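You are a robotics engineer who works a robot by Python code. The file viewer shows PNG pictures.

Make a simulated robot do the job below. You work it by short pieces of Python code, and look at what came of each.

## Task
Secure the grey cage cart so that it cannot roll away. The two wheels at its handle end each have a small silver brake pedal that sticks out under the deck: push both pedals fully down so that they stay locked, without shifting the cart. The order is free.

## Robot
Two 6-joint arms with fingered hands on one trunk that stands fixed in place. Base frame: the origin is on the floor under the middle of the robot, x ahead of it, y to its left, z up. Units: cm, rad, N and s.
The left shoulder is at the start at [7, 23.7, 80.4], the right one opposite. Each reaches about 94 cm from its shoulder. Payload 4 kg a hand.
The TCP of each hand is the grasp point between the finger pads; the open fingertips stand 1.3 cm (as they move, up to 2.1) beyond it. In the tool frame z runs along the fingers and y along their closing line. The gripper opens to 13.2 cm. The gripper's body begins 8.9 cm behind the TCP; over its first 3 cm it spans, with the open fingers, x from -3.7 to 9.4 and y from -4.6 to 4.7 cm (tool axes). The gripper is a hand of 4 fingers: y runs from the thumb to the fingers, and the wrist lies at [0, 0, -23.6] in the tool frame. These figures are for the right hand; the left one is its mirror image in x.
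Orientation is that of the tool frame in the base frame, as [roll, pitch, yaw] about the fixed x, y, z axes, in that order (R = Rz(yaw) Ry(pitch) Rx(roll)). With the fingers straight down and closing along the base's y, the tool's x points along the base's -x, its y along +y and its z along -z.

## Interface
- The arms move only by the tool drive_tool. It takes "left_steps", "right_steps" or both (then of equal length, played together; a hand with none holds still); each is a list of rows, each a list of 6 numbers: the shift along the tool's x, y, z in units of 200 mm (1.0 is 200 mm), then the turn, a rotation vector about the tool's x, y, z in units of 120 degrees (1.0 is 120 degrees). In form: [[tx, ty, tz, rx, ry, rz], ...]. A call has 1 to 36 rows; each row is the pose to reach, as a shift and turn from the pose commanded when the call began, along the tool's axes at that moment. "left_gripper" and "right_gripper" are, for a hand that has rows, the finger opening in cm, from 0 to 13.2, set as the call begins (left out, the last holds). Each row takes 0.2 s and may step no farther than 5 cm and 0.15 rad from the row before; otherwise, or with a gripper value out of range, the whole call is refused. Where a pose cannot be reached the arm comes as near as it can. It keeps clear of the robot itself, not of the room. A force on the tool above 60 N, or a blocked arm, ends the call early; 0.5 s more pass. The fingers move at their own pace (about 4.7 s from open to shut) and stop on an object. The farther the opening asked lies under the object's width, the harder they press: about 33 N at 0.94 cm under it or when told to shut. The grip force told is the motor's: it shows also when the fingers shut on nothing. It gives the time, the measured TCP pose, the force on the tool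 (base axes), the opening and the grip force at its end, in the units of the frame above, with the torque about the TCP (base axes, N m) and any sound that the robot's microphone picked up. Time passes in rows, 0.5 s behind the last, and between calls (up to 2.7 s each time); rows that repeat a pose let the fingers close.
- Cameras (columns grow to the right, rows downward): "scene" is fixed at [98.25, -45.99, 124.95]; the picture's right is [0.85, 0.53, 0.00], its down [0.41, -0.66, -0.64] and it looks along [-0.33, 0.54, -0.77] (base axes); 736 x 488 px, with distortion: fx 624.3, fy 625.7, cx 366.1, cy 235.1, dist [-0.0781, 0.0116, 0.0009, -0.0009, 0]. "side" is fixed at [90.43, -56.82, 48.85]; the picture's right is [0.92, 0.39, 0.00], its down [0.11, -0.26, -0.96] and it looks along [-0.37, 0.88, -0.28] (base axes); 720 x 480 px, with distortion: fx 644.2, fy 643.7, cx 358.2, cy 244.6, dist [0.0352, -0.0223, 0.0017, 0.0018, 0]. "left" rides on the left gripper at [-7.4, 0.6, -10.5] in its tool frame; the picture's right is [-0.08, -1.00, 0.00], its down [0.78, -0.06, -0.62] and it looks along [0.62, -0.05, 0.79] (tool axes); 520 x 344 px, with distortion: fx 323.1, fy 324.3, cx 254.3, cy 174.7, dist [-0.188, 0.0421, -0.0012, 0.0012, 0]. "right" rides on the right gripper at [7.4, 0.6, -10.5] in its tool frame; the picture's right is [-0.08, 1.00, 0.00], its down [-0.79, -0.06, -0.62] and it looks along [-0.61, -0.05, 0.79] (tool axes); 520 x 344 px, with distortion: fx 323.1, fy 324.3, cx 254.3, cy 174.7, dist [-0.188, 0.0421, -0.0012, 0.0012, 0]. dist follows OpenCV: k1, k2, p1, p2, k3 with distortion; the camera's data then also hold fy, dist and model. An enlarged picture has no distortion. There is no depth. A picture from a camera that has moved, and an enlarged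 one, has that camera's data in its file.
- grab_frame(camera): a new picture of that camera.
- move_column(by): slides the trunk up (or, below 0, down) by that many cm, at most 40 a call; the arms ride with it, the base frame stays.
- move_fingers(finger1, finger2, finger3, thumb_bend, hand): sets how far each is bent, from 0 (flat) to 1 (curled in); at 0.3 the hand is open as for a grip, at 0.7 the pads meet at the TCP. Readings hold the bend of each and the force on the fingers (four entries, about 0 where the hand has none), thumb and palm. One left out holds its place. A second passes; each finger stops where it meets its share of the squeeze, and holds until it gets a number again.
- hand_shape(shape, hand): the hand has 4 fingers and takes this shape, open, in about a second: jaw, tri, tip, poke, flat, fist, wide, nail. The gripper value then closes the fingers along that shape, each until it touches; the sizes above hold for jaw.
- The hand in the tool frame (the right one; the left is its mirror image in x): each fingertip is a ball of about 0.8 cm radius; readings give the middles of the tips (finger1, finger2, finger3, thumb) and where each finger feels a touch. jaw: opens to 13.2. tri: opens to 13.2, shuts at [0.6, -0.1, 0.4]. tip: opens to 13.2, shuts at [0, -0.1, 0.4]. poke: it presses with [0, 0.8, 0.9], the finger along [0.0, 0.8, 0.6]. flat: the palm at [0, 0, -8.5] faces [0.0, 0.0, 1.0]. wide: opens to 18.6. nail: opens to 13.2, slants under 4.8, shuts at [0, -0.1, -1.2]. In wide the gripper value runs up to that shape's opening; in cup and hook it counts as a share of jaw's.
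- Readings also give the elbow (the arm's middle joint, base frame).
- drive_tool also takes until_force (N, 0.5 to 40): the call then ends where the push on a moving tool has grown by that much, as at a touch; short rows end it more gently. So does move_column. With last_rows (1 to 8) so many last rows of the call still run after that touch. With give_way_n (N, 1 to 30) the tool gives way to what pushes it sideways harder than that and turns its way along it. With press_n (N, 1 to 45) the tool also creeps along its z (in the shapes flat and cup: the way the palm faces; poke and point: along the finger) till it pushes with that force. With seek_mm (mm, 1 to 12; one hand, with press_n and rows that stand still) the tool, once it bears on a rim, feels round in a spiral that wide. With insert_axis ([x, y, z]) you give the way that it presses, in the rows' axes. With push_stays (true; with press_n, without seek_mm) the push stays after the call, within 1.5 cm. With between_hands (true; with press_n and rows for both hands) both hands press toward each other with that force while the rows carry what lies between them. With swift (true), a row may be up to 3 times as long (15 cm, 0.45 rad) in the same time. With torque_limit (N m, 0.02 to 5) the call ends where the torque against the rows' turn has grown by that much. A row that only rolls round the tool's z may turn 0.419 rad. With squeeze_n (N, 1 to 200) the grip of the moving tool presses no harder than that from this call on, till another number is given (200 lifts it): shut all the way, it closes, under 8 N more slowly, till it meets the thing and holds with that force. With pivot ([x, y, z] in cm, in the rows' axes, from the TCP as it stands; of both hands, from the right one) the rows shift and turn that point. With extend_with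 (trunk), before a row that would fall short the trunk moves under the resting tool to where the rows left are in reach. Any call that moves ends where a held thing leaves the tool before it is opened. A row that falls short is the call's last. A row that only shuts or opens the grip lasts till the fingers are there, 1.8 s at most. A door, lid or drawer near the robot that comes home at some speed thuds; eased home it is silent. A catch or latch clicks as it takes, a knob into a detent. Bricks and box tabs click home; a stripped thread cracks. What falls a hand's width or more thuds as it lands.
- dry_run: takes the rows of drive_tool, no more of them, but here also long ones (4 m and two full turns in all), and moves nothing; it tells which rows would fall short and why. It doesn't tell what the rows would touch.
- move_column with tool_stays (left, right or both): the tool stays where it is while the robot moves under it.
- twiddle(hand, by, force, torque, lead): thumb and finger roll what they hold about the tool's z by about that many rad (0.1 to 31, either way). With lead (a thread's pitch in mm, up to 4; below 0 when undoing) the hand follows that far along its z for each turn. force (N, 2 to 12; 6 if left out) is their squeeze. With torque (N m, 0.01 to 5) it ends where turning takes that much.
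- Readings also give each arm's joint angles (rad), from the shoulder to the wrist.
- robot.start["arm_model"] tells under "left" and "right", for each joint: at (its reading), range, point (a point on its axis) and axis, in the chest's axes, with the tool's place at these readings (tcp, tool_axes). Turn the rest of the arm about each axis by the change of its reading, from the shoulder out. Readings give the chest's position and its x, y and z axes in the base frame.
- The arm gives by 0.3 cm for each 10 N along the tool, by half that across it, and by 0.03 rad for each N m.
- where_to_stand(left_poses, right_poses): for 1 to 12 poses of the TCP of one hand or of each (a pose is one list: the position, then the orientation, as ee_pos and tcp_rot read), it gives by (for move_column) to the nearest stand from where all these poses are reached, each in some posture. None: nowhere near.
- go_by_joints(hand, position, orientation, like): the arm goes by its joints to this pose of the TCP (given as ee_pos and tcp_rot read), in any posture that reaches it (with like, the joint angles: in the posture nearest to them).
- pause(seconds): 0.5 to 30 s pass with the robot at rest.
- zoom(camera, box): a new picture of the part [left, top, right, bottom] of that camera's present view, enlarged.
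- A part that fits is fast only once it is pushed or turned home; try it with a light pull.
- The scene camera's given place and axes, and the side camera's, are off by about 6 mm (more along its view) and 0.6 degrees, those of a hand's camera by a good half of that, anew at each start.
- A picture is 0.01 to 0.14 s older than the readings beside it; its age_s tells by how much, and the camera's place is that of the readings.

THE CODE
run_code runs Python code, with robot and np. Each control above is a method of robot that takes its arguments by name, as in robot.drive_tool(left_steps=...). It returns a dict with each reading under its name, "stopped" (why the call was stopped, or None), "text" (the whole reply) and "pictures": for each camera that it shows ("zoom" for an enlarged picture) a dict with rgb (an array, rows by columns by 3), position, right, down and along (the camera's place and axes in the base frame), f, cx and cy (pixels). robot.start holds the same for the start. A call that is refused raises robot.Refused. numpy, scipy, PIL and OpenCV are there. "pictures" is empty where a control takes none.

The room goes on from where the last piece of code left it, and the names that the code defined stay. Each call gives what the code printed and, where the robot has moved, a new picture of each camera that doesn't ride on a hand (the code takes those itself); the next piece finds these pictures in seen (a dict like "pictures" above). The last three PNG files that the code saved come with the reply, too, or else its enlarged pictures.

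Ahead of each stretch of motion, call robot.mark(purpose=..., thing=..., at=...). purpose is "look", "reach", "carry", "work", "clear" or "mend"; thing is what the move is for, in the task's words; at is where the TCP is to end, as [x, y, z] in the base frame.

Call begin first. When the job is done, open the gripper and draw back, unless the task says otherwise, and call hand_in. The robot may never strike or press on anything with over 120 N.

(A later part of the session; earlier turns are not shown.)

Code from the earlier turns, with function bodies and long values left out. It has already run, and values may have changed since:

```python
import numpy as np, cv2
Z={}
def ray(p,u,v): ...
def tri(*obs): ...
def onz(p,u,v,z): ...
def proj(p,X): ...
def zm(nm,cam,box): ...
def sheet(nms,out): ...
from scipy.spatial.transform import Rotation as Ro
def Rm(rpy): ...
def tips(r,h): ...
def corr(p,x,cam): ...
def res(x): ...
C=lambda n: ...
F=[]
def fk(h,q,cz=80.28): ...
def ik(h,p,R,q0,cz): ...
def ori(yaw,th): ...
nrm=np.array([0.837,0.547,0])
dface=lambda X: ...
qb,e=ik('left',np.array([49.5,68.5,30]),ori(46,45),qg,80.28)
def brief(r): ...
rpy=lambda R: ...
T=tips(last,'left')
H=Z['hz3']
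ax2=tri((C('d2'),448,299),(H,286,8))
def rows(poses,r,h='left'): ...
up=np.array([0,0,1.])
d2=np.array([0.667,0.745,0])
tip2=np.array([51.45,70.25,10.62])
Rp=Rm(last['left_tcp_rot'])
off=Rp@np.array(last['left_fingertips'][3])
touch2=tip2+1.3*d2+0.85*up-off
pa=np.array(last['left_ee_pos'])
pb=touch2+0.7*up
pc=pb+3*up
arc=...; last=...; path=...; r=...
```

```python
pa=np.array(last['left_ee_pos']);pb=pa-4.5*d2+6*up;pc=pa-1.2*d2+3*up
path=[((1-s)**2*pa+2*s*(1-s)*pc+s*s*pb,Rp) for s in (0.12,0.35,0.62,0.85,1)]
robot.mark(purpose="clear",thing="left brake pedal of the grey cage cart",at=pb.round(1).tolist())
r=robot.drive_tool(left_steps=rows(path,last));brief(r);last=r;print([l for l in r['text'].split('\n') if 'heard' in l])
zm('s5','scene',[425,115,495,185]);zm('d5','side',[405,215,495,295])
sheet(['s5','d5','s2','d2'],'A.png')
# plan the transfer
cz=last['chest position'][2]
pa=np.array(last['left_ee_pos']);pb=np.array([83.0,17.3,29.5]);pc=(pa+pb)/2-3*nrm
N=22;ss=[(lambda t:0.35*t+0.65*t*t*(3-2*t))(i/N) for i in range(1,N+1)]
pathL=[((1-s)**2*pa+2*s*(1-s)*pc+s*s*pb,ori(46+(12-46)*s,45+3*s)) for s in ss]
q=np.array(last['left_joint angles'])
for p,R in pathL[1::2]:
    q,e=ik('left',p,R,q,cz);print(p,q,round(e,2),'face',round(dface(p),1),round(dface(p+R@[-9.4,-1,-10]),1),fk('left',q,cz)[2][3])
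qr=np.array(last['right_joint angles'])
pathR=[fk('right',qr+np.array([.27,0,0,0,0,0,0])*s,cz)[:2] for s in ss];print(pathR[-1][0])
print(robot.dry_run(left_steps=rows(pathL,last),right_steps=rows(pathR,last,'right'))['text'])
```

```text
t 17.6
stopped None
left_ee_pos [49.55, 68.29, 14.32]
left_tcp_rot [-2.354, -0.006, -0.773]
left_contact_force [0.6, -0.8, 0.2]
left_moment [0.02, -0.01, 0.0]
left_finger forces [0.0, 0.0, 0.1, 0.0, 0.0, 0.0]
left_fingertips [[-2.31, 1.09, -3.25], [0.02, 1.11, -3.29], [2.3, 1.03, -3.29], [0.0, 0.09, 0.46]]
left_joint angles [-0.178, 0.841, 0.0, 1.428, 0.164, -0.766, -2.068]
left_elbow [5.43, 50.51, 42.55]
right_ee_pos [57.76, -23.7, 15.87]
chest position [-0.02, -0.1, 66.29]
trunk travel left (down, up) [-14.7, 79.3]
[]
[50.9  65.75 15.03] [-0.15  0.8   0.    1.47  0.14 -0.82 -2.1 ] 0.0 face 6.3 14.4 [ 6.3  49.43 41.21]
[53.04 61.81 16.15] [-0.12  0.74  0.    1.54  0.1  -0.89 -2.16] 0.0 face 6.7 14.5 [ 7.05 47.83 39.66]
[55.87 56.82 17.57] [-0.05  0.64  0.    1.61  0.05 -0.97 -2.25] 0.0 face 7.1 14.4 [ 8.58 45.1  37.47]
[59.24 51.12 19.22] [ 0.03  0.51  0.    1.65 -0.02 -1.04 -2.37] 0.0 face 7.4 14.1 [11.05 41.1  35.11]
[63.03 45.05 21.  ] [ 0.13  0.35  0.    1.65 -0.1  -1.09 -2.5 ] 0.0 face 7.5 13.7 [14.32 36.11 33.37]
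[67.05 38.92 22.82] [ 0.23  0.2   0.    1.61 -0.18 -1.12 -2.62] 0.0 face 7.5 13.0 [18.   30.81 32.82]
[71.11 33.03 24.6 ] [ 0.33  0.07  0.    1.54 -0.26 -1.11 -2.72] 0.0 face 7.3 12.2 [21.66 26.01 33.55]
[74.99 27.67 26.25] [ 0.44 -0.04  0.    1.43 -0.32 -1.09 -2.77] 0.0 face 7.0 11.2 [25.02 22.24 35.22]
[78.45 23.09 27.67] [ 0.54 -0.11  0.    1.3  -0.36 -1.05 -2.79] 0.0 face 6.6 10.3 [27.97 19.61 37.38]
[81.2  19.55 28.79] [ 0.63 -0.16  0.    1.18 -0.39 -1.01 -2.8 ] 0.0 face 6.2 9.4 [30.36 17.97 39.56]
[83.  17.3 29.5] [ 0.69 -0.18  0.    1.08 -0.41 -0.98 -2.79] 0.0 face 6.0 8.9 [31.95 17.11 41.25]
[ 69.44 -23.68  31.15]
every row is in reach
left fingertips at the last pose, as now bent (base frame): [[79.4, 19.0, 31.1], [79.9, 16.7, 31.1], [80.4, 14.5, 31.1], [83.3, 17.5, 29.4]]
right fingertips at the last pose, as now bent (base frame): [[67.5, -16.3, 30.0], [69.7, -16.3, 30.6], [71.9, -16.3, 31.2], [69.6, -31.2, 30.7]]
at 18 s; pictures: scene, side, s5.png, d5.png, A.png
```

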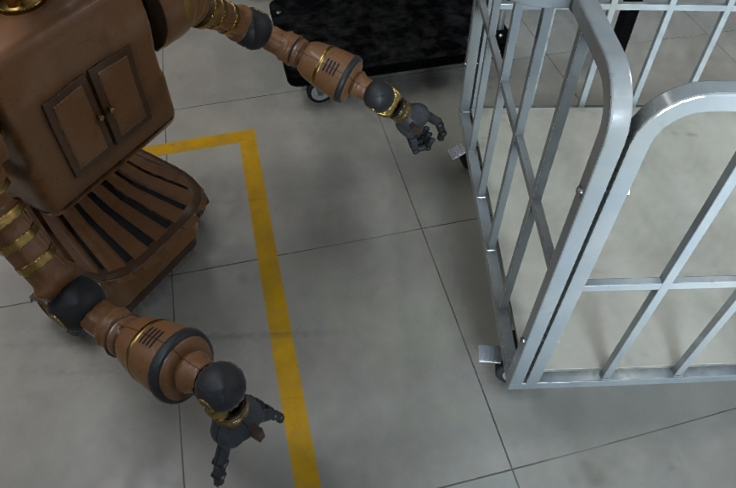

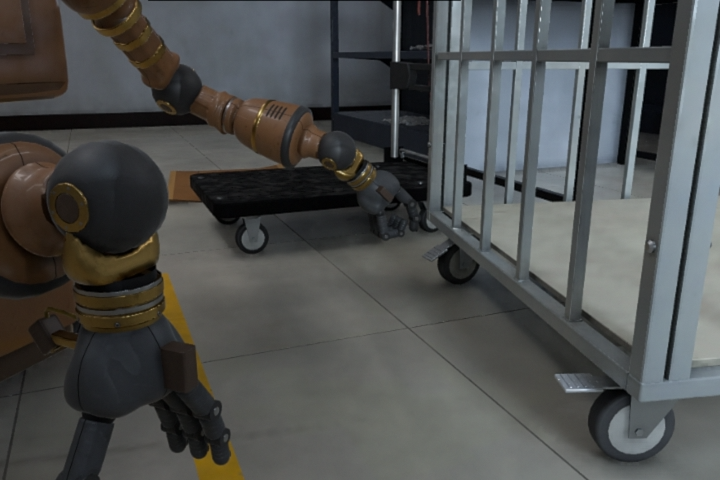

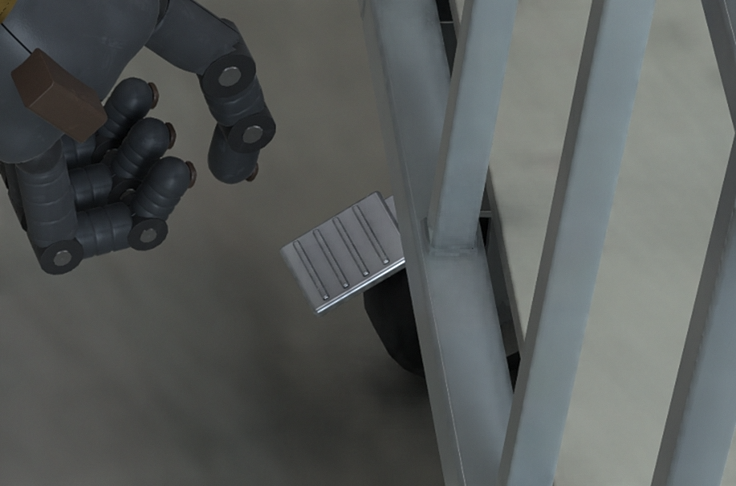

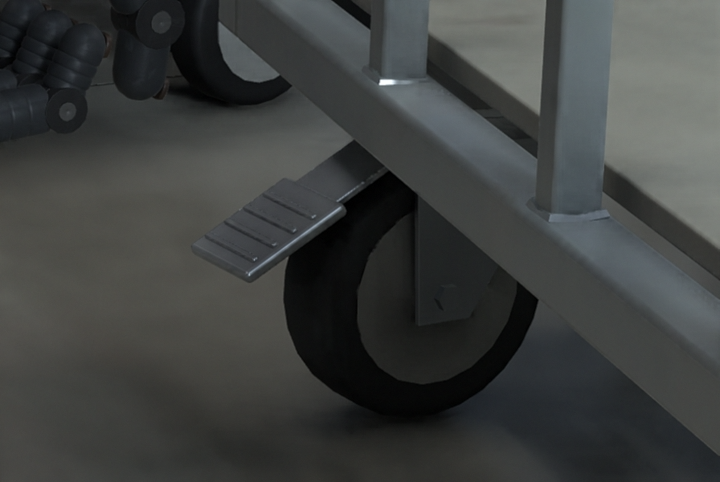

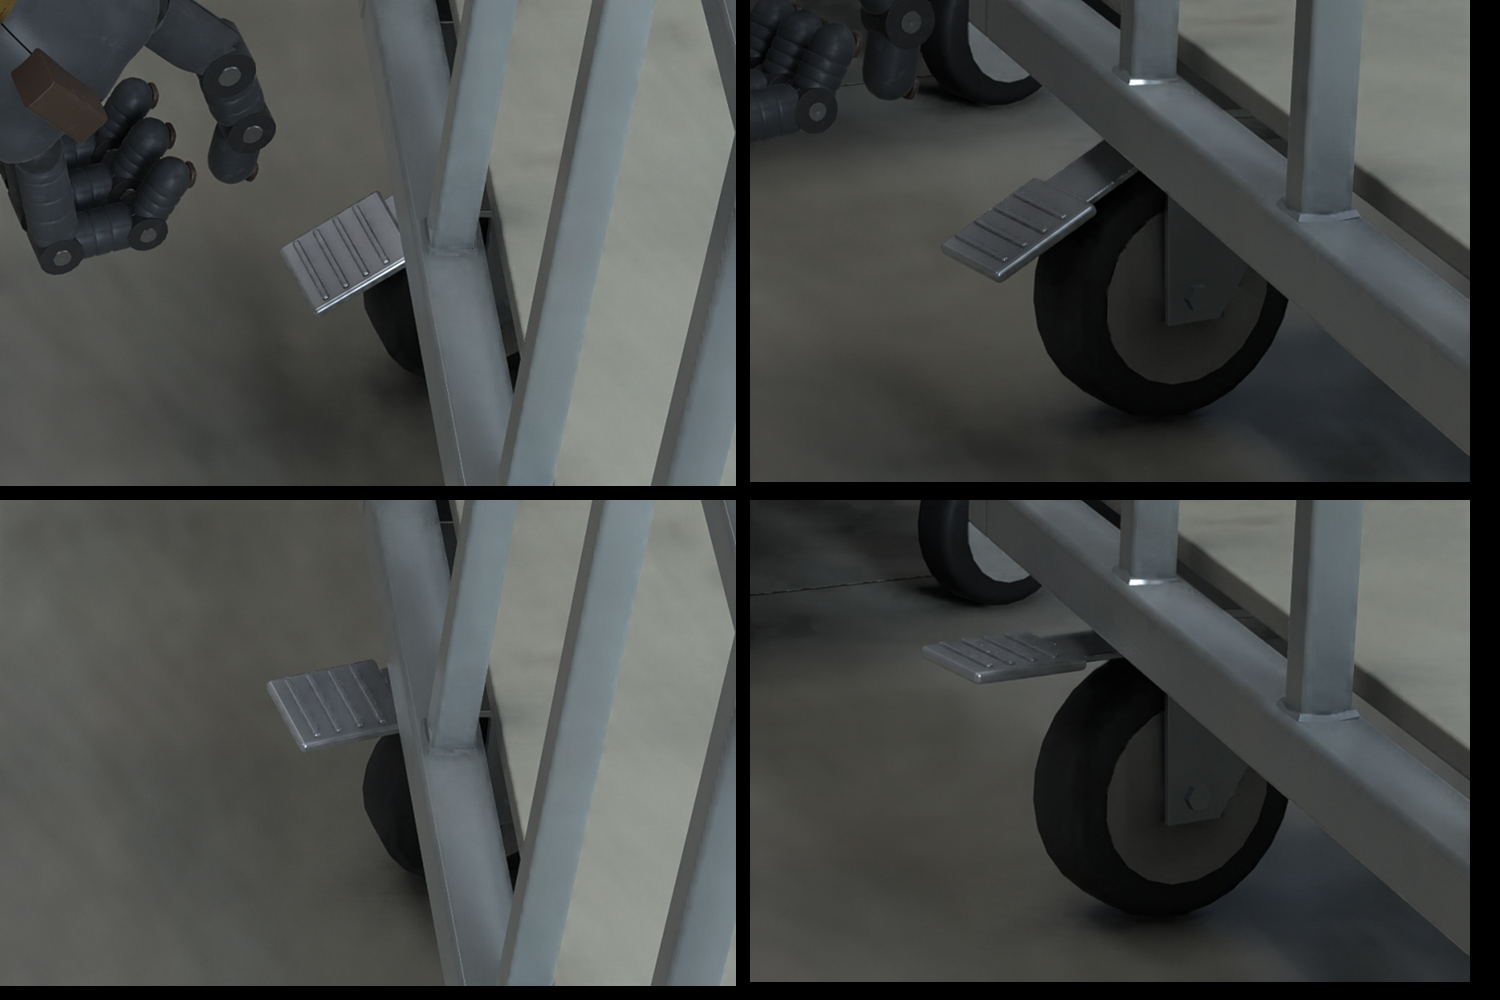

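```python
robot.mark(purpose="reach",thing="right brake pedal of the grey cage cart",at=[83.0,17.3,15.7])
r=robot.drive_tool(left_steps=rows(pathL,last),right_steps=rows(pathR,last,'right'));brief(r);last=r
if r['stopped'] is None and np.linalg.norm(np.array(r['left_ee_pos'])-pathL[-1][0])<1 and r['right_ee_pos'][2]>26:
    r=robot.move_column(by=-13.8);brief(r);last=r
zm('s6','scene',[425,295,545,400]);zm('d6','side',[470,290,690,470])
Z['h6']=robot.grab_frame(camera='left')['pictures']['left']
zm('hz6','left',[130,0,370,160])
sheet(['s6','d6','h6','hz6'],'A.png')
```

```text
t 22.4
stopped None
left_ee_pos [83.13, 17.35, 29.67]
left_tcp_rot [-2.306, 0.002, -1.36]
left_contact_force [0.2, 0.3, 0.0]
left_moment [-0.01, 0.02, 0.0]
left_finger forces [0.0, 0.0, 0.0, 0.0, 0.1, 0.1]
left_fingertips [[-2.31, 1.09, -3.25], [0.02, 1.11, -3.29], [2.3, 1.03, -3.29], [0.0, 0.09, 0.46]]
left_joint angles [0.696, -0.183, 0.0, 1.08, -0.41, -0.988, -2.789]
left_elbow [32.07, 17.06, 41.42]
right_ee_pos [69.62, -23.65, 31.01]
chest position [-0.02, -0.11, 66.29]
trunk travel left (down, up) [-14.7, 79.3]
t 24.6
stopped None
left_ee_pos [83.11, 17.29, 15.93]
left_tcp_rot [-2.305, 0.001, -1.36]
left_contact_force [0.2, 0.7, 0.1]
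left_moment [0.0, 0.0, 0.02]
left_finger forces [0.1, 0.1, 0.1, 0.0, 0.0, 0.0]
left_fingertips [[-2.31, 1.09, -3.25], [0.02, 1.11, -3.29], [2.3, 1.03, -3.29], [0.0, 0.09, 0.46]]
left_joint angles [0.696, -0.183, 0.0, 1.082, -0.408, -0.988, -2.789]
left_elbow [31.89, 16.81, 27.43]
right_ee_pos [69.48, -23.72, 17.25]
chest position [0.01, 0.1, 52.67]
trunk travel left (down, up) [-0.9, 93.1]
at 25 s; pictures: scene, side, d6.png, hz6.png, A.png
```

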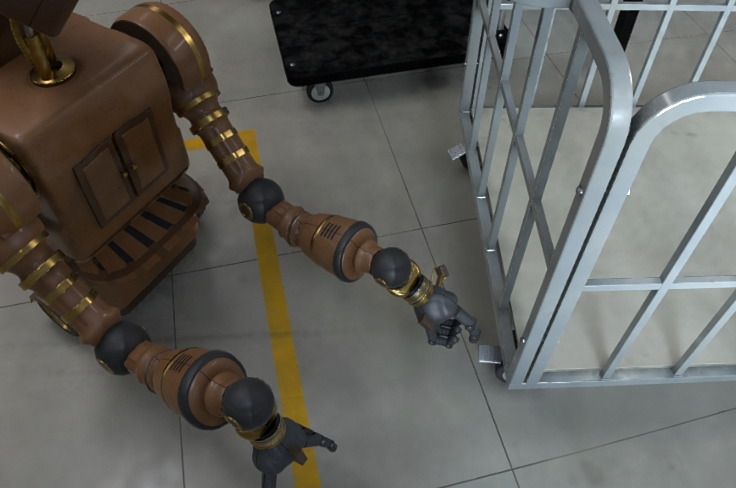

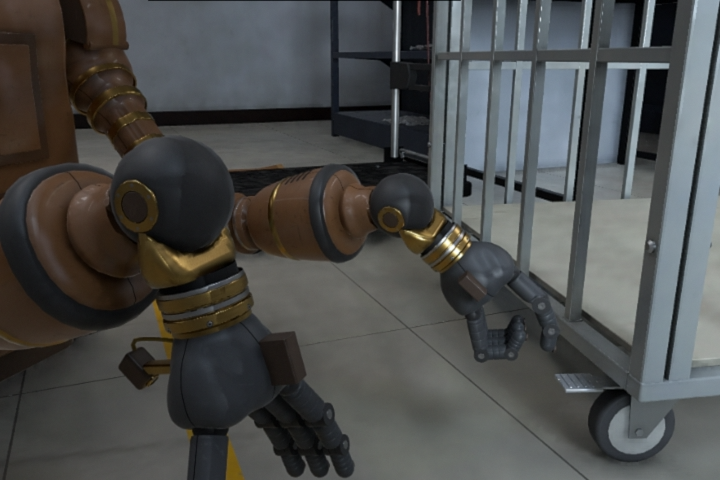

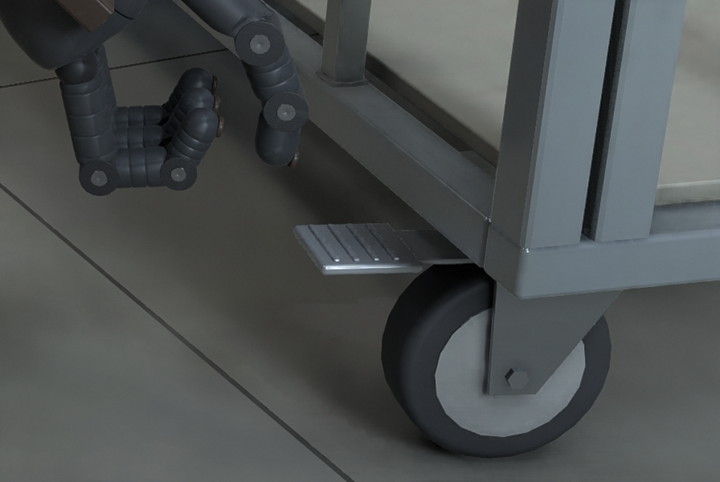

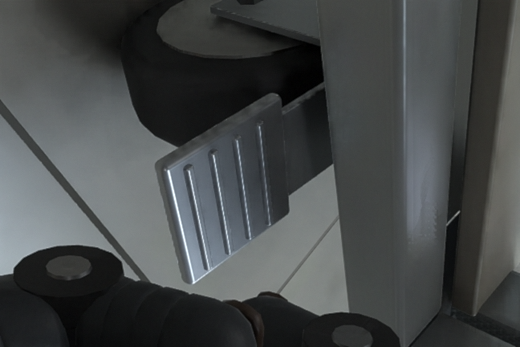

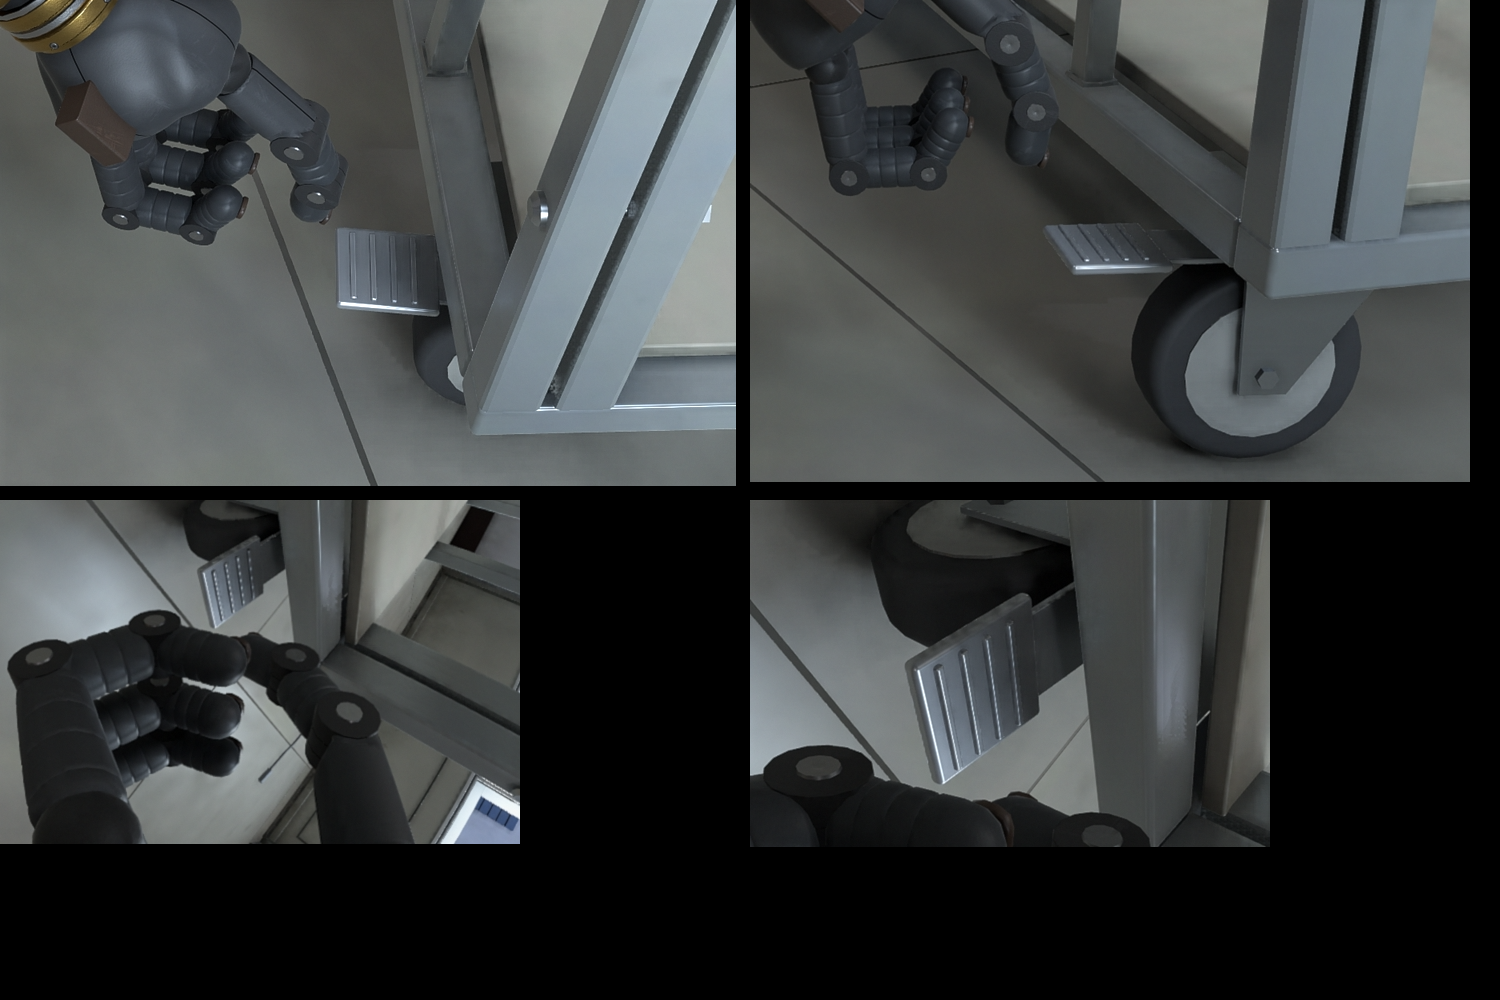

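```python
T=tips(last,'left');print('thumb',T[3])
print('thumb seen',tri((C('s6'),311,202),(C('d6'),277,145)))
print('corners',tri((C('s6'),337,228),(C('d6'),294,226)),tri((C('s6'),339,304),(C('d6'),324,268)))
H=Z['hz6']
for uv in [(163,166),(193,283),(278,95),(288,211)]: print(onz(H,*uv,10.65))
d1=np.array([0.893,0.45,0]);tip1=np.array([85.0,17.8,10.68])
Rp=Rm(last['left_tcp_rot']);off=Rp@np.array(last['left_fingertips'][3])
touch1=tip1+1.3*d1+0.85*up-off
path=[(arc(touch1,d1,x),Rp) for x in np.arange(-0.45,5.2,0.2)]
print(touch1,robot.dry_run(left_steps=rows(path,last))['text'])
print(ik('left',*path[-1],last['left_joint angles'],last['chest position'][2]))
```

```text
thumb [83.38 17.35 15.55]
thumb seen (array([83.27, 17.33, 15.66]), [0.03, 0.03])
corners (array([84.16, 19.62, 10.75]), [0.0, 0.0]) (array([85.85, 16.23, 10.67]), [0.0, 0.0])
[84.24 19.53 10.65]
[85.93 16.25 10.65]
[87.94 21.39 10.65]
[89.58 18.13 10.65]
[85.89 18.33 11.91] every row is in reach
left fingertips at the last pose, as now bent (base frame): [[83.3, 20.6, 8.1], [83.8, 18.3, 8.1], [84.3, 16.1, 8.1], [87.2, 19.1, 6.5]]
(array([ 1.  , -0.12,  0.  ,  0.26, -0.59, -0.51, -2.45]), np.float64(1.2471672306472886e-11))
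at 25 s; pictures: scene, side
```

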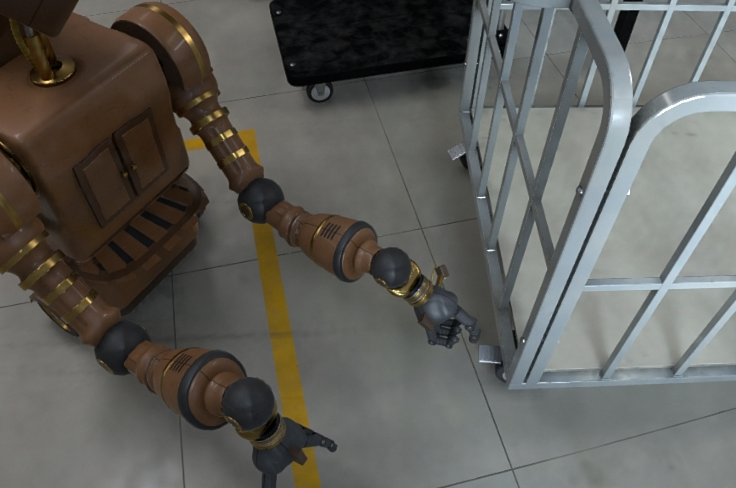

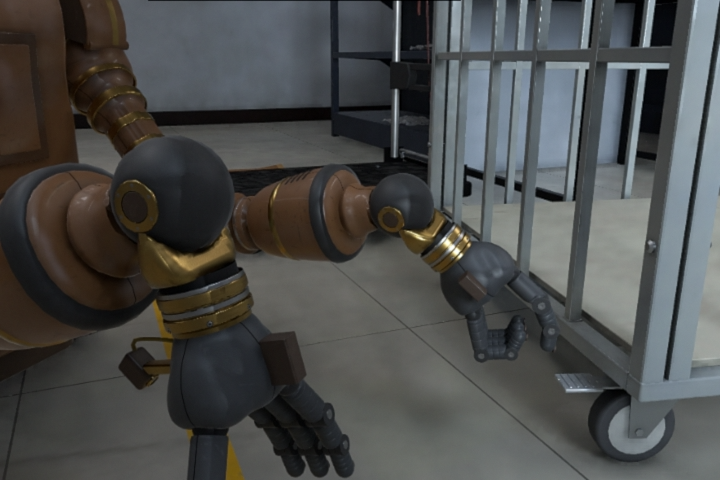

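```python
touch1=touch1+np.array([0.08,0.08,0])
pa=np.array(last['left_ee_pos']);pb=touch1+0.7*up;pc=pb+3*up
path=[((1-s)**2*pa+2*s*(1-s)*pc+s*s*pb,Rp) for s in (0.15,0.4,0.65,0.85,1)]
robot.mark(purpose="reach",thing="right brake pedal of the grey cage cart",at=pb.round(1).tolist())
r=robot.drive_tool(left_steps=rows(path,last));brief(r);last=r
if r['stopped'] is None and np.linalg.norm(r['left_contact_force'])<3:
    arc=lambda t,d,x:t-x*up+d*min(max(x-0.5,0)**2/20,0.8)
    path=[(arc(touch1,d1,x),Rp) for x in np.arange(-0.45,5.2,0.2)]
    robot.mark(purpose="work",thing="right brake pedal of the grey cage cart",at=arc(touch1,d1,3.0).round(1).tolist())
    r=robot.drive_tool(left_steps=rows(path,last),until_force=32);print(r['text']);last=r
zm('s7','scene',[425,295,545,400]);zm('d7','side',[470,290,690,470])
Z['h7']=robot.grab_frame(camera='left')['pictures']['left']
zm('d7b','side',[540,350,690,470])
sheet(['s7','d7','h7','d7b'],'A.png')
```

```text
t 26.1
stopped None
left_ee_pos [85.98, 18.58, 12.57]
left_tcp_rot [-2.305, 0.001, -1.36]
left_contact_force [-0.1, 0.3, -0.2]
left_moment [-0.01, 0.02, -0.02]
left_finger forces [0.0, 0.1, 0.0, 0.0, 0.1, 0.0]
left_fingertips [[-2.31, 1.09, -3.25], [0.02, 1.11, -3.29], [2.3, 1.03, -3.29], [0.0, 0.09, 0.46]]
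left_joint angles [0.801, -0.143, 0.0, 0.806, -0.412, -0.827, -2.714]
left_elbow [34.56, 18.57, 30.17]
right_ee_pos [69.48, -23.74, 17.21]
chest position [0.01, 0.1, 52.67]
trunk travel left (down, up) [-0.9, 93.1]
t: 32.2
left_ee_pos: [86.67, 18.34, 9.2]
left_tcp_rot: [-2.295, 0.001, -1.356]
left_contact_force: [-10.6, -3.4, 10.4]
left_moment: [0.03, 0.04, 0.04]
left_opening: 0.0
left_finger_force: 0.1
left_shape: poke
left_bend: [0.81, 0.8, 0.81, 0.33]
left_finger forces: [0.0, 0.0, 0.0, 0.0, 14.5, 0.0]
left_fingertips: [[-2.31, 1.09, -3.25], [0.02, 1.11, -3.29], [2.3, 1.03, -3.29], [-0.02, 0.0, 0.47]]
left_touch: [-, -, -, [-0.59, 0.12, 1.59]]
left_joint angles: [0.864, -0.138, 0.0, 0.585, -0.487, -0.675, -2.602]
left_elbow: [35.78, 18.81, 32.02]
right_ee_pos: [69.39, -23.65, 17.33]
right_tcp_rot: [3.138, 0.269, 3.139]
right_contact_force: [-0.2, 0.8, -0.2]
right_moment: [0.0, 0.02, -0.01]
right_opening: 13.19
right_finger_force: 0.0
right_shape: jaw
right_bend: [0.3, 0.3, 0.3, 0.3]
right_finger forces: [0.0, 0.0, 0.1, 0.1, 0.0, 0.0]
right_fingertips: [[2.32, 7.43, 0.49], [0.01, 7.4, 0.54], [-2.3, 7.37, 0.52], [-0.02, -7.46, 0.37]]
right_joint angles: [0.674, 0.002, 0.0, 1.396, 0.005, -1.801, -1.569]
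right_elbow: [31.61, -23.47, 26.44]
left joints allow a turn about the tool's z of: [0.349, -5.585]
trunk travel left (down, up): [-0.8, 93.2]
chest position: [-0.04, 0.08, 52.65]
chest axes: [[1.0, -0.0001, 0.0011], [0.0001, 1.0, 0.0004], [-0.0011, -0.0004, 1.0]]
heard: click
stopped in row 28 (left hand): the force on the tool changed by as much as was asked; the commanded pose now lies on the row's line, as far along as the tool got
at 32 s; pictures: scene, side, d7.png, d7b.png, A.png
```

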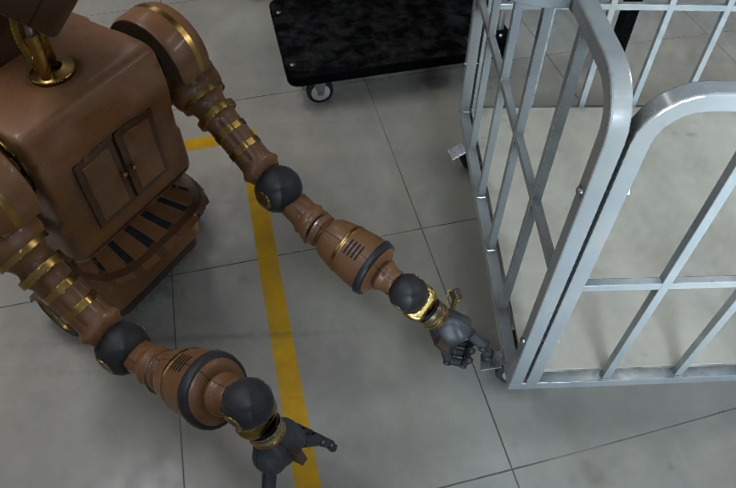

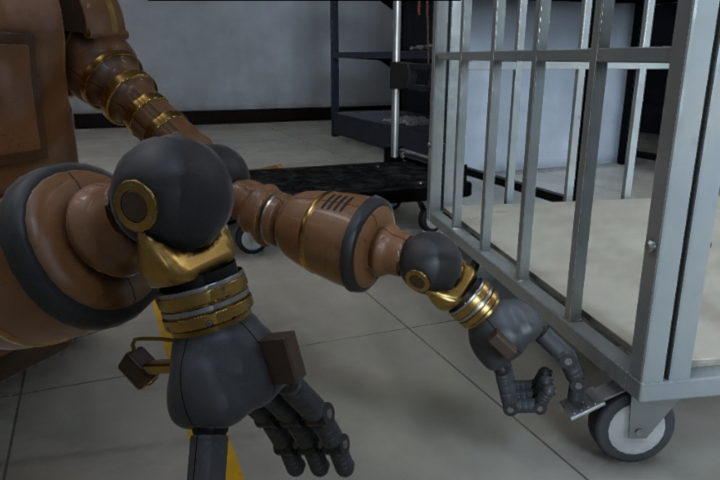

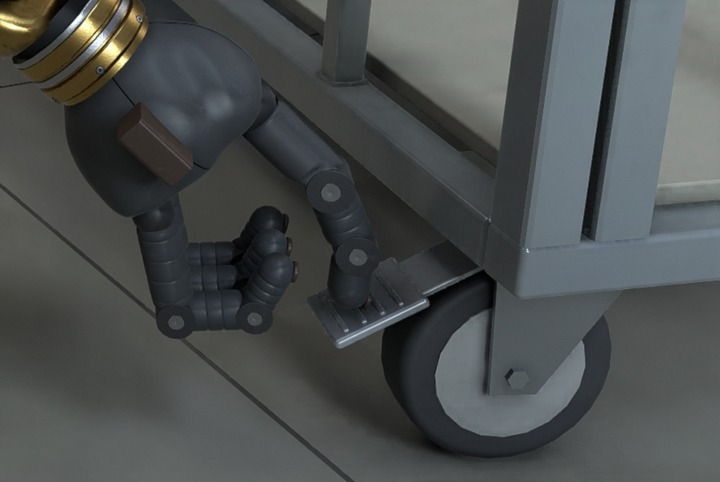

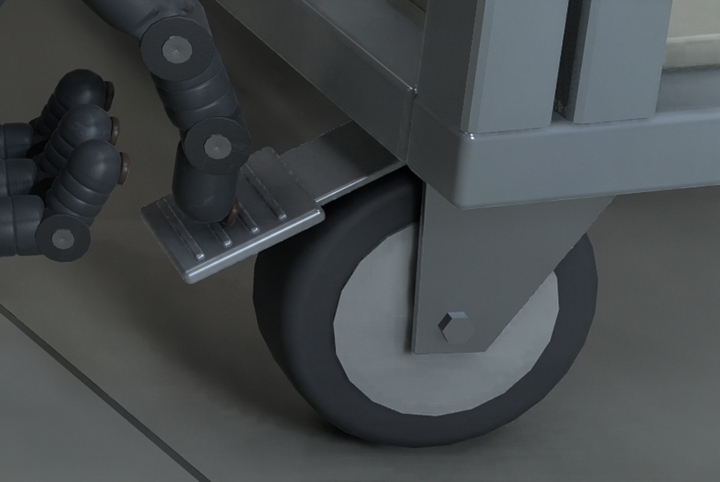

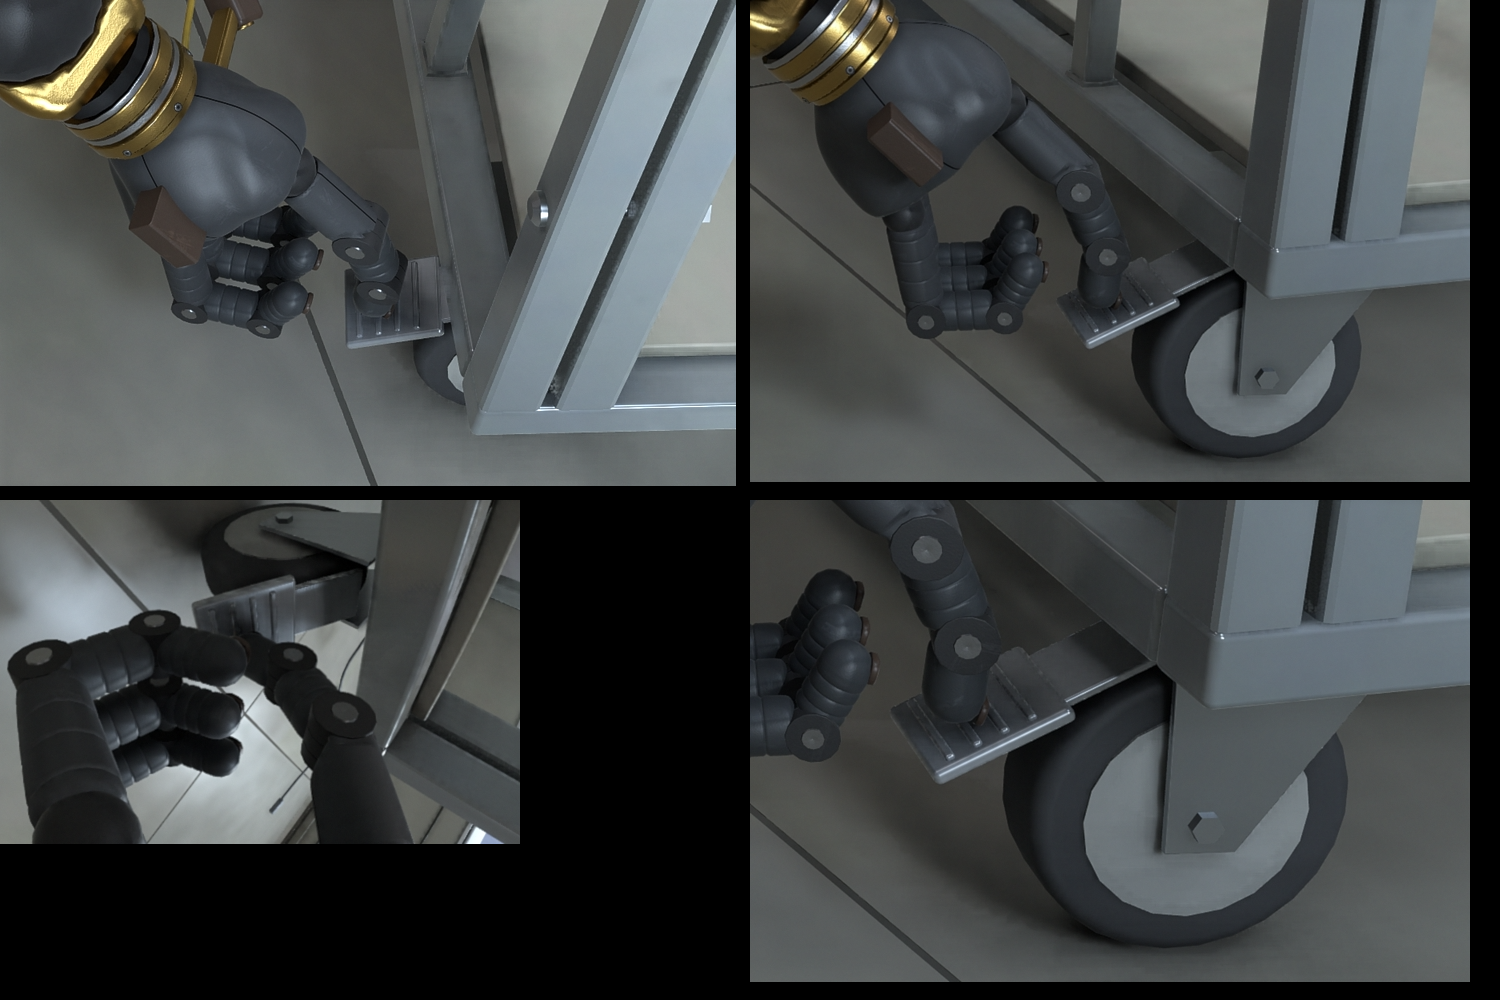

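```python
a=tri((C('s7'),348,343),(C('d7'),338,343))[0];b=tri((C('s7'),443,331),(C('d7'),427,299))[0]
print('right',a,b,np.degrees(np.arcsin((b-a)[2]/np.linalg.norm(b-a))))
a=tri((C('s5'),281,249),(C('d5'),192,244))[0];b=tri((C('s5'),378,191),(C('d5'),284,178))[0]
print('left',a,b,np.degrees(np.arcsin((b-a)[2]/np.linalg.norm(b-a))))
pa=np.array(last['left_ee_pos']);pb=np.array([73,14.5,25.]);pc=pa-3.5*d1+7*up
ss=(0.04,0.13,0.26,0.42,0.58,0.74,0.87,0.96,1)
path=[((1-s)**2*pa+2*s*(1-s)*pc+s*s*pb,ori(12,48.5-6*s)) for s in ss]
q=np.array(last['left_joint angles'])
for p,R in path:
    q,e=ik('left',p,R,q,52.65);print(p,q,round(e,2),round(dface(p),1),fk('left',q,52.65)[2][3])
print(robot.dry_run(left_steps=rows(path,last))['text'])
```

```text
right [86.68 16.76  6.85] [90.2  18.39  8.97] 28.63879050969626
left [50.58 72.32  6.95] [53.1  75.36  8.9 ] 26.324333965514377
[86.41 18.21  9.76] [ 0.85 -0.14  0.    0.63 -0.47 -0.7  -2.63] 0.0 2.6 [35.65 18.65 31.52]
[85.73 17.92 11.05] [ 0.81 -0.15  0.    0.75 -0.44 -0.78 -2.68] 0.0 3.3 [34.75 18.33 30.43]
[84.54 17.47 12.96] [ 0.76 -0.16  0.    0.89 -0.41 -0.89 -2.74] 0.0 4.6 [33.58 17.79 29.18]
[82.74 16.9  15.4 ] [ 0.71 -0.19  0.    1.06 -0.4  -1.01 -2.79] 0.0 6.4 [32.24 16.98 27.94]
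[80.55 16.28 17.93] [ 0.66 -0.22  0.    1.22 -0.4  -1.13 -2.84] 0.0 8.6 [30.93 15.96 26.95]
[77.98 15.63 20.55] [ 0.62 -0.25  0.    1.37 -0.42 -1.25 -2.89] 0.0 11.1 [29.63 14.67 26.21]
[75.62 15.08 22.74] [ 0.59 -0.29  0.    1.49 -0.44 -1.35 -2.93] 0.0 13.4 [28.58 13.36 25.81]
[73.83 14.68 24.3 ] [ 0.57 -0.32  0.    1.58 -0.47 -1.41 -2.97] 0.0 15.1 [27.83 12.27 25.66]
[73.  14.5 25. ] [ 0.56 -0.34  0.    1.61 -0.48 -1.44 -2.98] 0.0 15.9 [27.49 11.73 25.63]
left hand would fall short: row 7, 8, 9 (row 7: the arm would meet the robot's body; short by 2.1 cm and 0.017 rad; the last pose is in reach with the trunk moved by 30.0 cm; with extend_with the robot looks for a place from which the rows are in reach)
left fingertips at the last pose, as now bent (base frame): [[69.6, 16.6, 26.2], [70.1, 14.3, 26.2], [70.6, 12.1, 26.2], [73.4, 15.0, 24.1]]
at 32 s; pictures: scene, side
```

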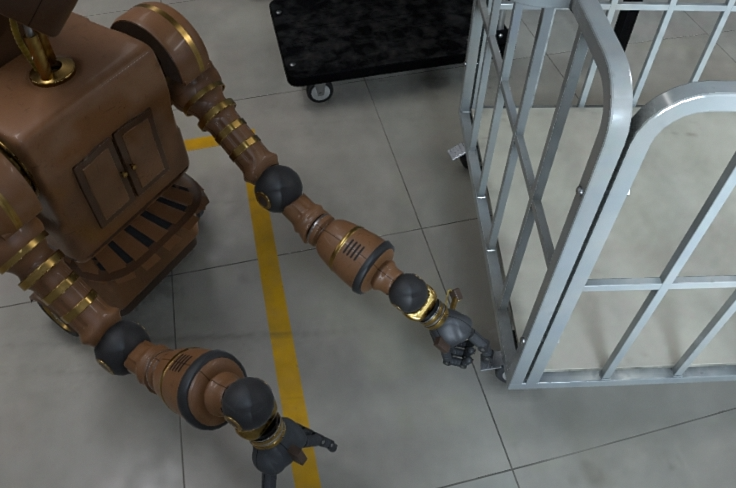

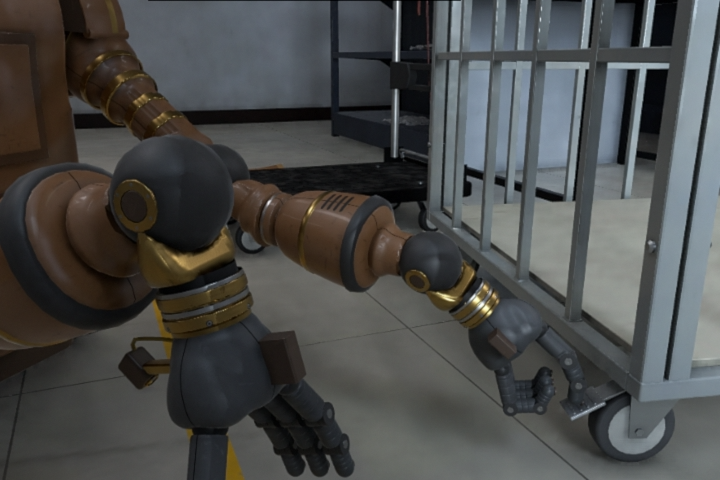

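```python
pb=np.array([67,22,24.]);pc=pa-4*d1+7*up
ss=(0.04,0.12,0.24,0.38,0.52,0.65,0.77,0.88,0.96,1)
path=[((1-s)**2*pa+2*s*(1-s)*pc+s*s*pb,ori(12,48.5)) for s in ss]
q=np.array(last['left_joint angles'])
for p,R in path: q,e=ik('left',p,R,q,52.65)
print(q,e,dface(pb))
t=robot.dry_run(left_steps=rows(path,last))['text'];print(t)
if t.startswith('every row'):
    robot.mark(purpose="clear",thing="right brake pedal of the grey cage cart",at=pb.tolist())
    r=robot.drive_tool(left_steps=rows(path,last));brief(r);last=r;print([l for l in r['text'].split('\n') if 'heard' in l])
    if r['stopped'] is None:
        r=robot.hand_shape(shape='jaw',hand='left');last=r;print(r['left_opening'],[l for l in r['text'].split('\n') if 'heard' in l])
    zm('s8','scene',[455,320,545,400]);zm('d8','side',[540,350,690,470]);zm('s9','scene',[425,115,495,185]);zm('d9','side',[405,215,495,295])
    sheet(['s8','d8','s1','d1'],'A.png');sheet(['s9','d9','s2','d2'],'B.png')
```

```text
[ 0.33 -0.19  0.    1.92 -0.33 -1.41 -3.  ] 0.8800873124825596 16.790900000000004
left hand would fall short: row 9, 10 (row 9: the arm would meet the robot's body; short by 3.0 cm and 0.0 rad; the last pose is in reach with the trunk moved by 15.0 cm; with extend_with the robot looks for a place from which the rows are in reach)
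left fingertips at the last pose, as now bent (base frame): [[63.5, 24.1, 24.9], [63.9, 21.8, 24.9], [64.4, 19.6, 24.9], [67.4, 22.5, 23.2]]
at 32 s; pictures: scene, side
```

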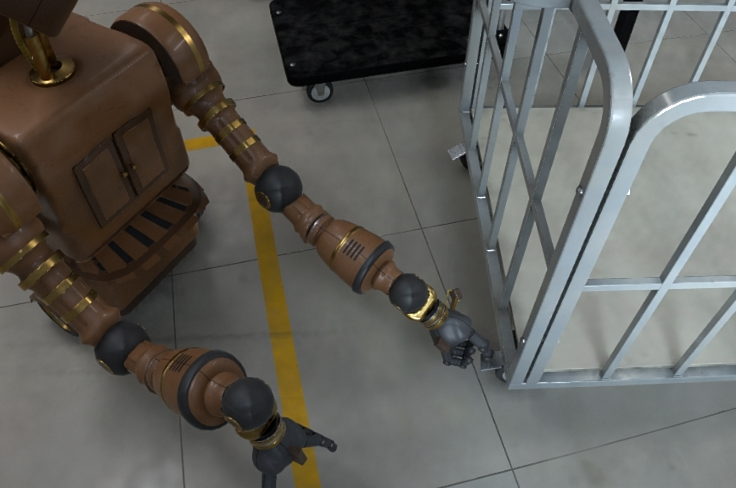

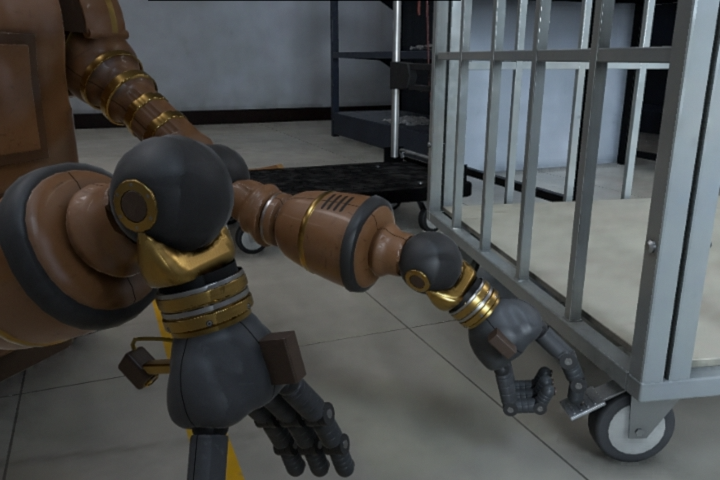

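```python
qa=np.array(last['left_joint angles']);cz=last['chest position'][2]
pe,Re,_=fk('left',np.array([0.62,-0.13,0,1.62,-0.08,-1.75,-2.8]),cz);print(pe,dface(pe),dface(pe+Re@[-9.4,0,-10]),dface(pe+Re@[0,-8.5,1]))
Ra=Rm(last['left_tcp_rot']);rv=Ro.from_matrix(Ra.T@Re).as_rotvec()
pb=pe;pc=pa-4*d1+7*up
path=[((1-s)**2*pa+2*s*(1-s)*pc+s*s*pb,Ra@Ro.from_rotvec(rv*s**1.5).as_matrix()) for s in ss]
q=qa
for p,R in path:
    q,e=ik('left',p,R,q,cz);print(p,q,round(e,2),round(dface(p),1),round(dface(p+R@[-9.4,-1,-10]),1))
print(robot.dry_run(left_steps=rows(path,last))['text'])
```

```text
[70.   17.63 23.5 ] 16.67042966818052 17.620717753927288 8.785216626807426
[86.37 18.2   9.76] [ 0.85 -0.14  0.    0.63 -0.47 -0.71 -2.62] 0.0 2.7 5.7
[85.68 17.95 10.88] [ 0.81 -0.15  0.    0.74 -0.44 -0.78 -2.67] 0.0 3.4 6.3
[84.41 17.64 12.58] [ 0.76 -0.16  0.    0.89 -0.38 -0.9  -2.73] 0.0 4.6 7.3
[82.58 17.39 14.56] [ 0.72 -0.16  0.    1.04 -0.33 -1.04 -2.78] 0.0 6.3 8.6
[80.38 17.25 16.56] [ 0.69 -0.17  0.    1.18 -0.28 -1.18 -2.81] 0.0 8.2 10.1
[78.   17.22 18.43] [ 0.66 -0.16  0.    1.31 -0.23 -1.33 -2.83] 0.0 10.2 11.7
[75.52 17.28 20.16] [ 0.64 -0.16  0.    1.42 -0.19 -1.47 -2.83] 0.0 12.2 13.3
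[73.   17.41 21.75] [ 0.63 -0.15  0.    1.52 -0.14 -1.6  -2.82] 0.0 14.3 14.9
[71.03 17.55 22.92] [ 0.62 -0.14  0.    1.59 -0.1  -1.7  -2.81] 0.0 15.9 16.1
[70.   17.63 23.5 ] [ 0.62 -0.13  0.    1.62 -0.08 -1.75 -2.8 ] 0.0 16.7 16.7
every row is in reach
left fingertips at the last pose, as now bent (base frame): [[67.0, 20.1, 25.0], [67.6, 17.9, 25.5], [68.2, 15.7, 25.9], [70.3, 18.1, 22.6]]
at 32 s; pictures: scene, side
```

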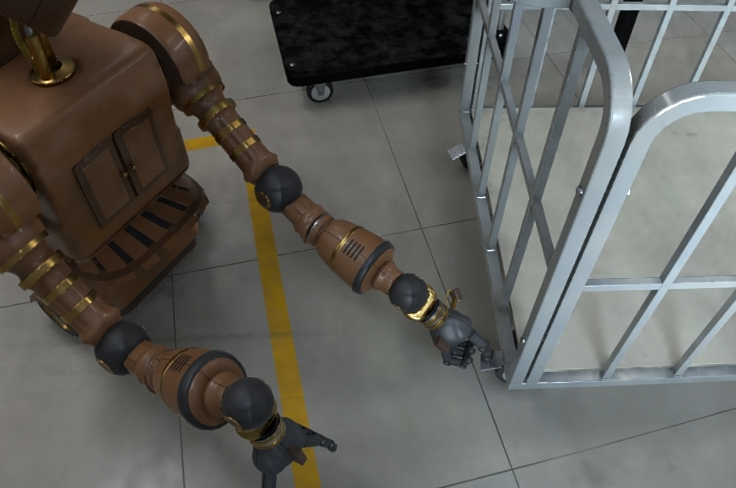

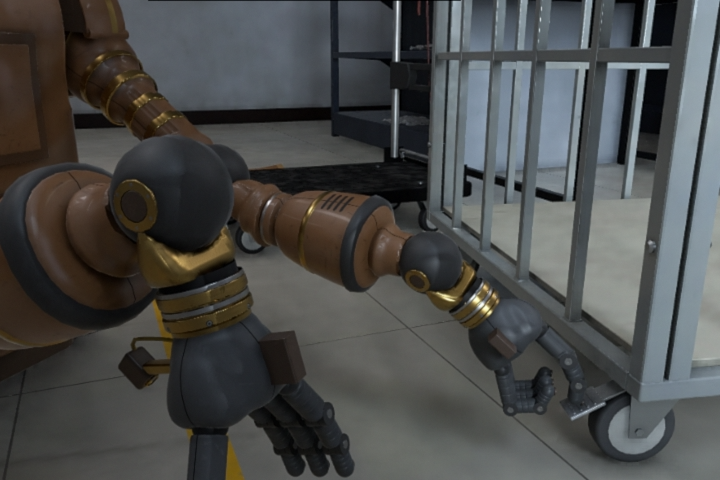

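```python
robot.mark(purpose="clear",thing="right brake pedal of the grey cage cart",at=pb.round(1).tolist())
r=robot.drive_tool(left_steps=rows(path,last));brief(r);last=r;print([l for l in r['text'].split('\n') if 'heard' in l])
if r['stopped'] is None and dface(r['left_ee_pos'])>14:
    r=robot.hand_shape(shape='jaw',hand='left');last=r;print(r['left_opening'],[l for l in r['text'].split('\n') if 'heard' in l])
zm('s8','scene',[455,320,545,400]);zm('d8','side',[540,350,690,470]);zm('s9','scene',[425,115,495,185]);zm('d9','side',[405,215,495,295])
sheet(['s8','d8','s1','d1'],'A.png');sheet(['s9','d9','s2','d2'],'B.png')
```

```text
t 34.7
stopped None
left_ee_pos [69.96, 17.98, 22.95]
left_tcp_rot [-2.695, -0.202, -1.292]
left_contact_force [-0.4, -0.5, 0.0]
left_moment [-0.01, 0.0, 0.0]
left_finger forces [0.1, 0.0, 0.1, 0.0, 0.0, 0.0]
left_fingertips [[-2.31, 1.09, -3.25], [0.02, 1.11, -3.29], [2.3, 1.03, -3.29], [0.0, -0.03, 0.32]]
left_joint angles [0.618, -0.117, 0.0, 1.614, -0.059, -1.749, -2.8]
left_elbow [30.24, 19.51, 25.32]
right_ee_pos [69.56, -23.68, 17.08]
chest position [0.01, 0.1, 52.67]
trunk travel left (down, up) [-0.8, 93.2]
[]
13.0 []
at 36 s; pictures: scene, side, d9.png, A.png, B.png
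```

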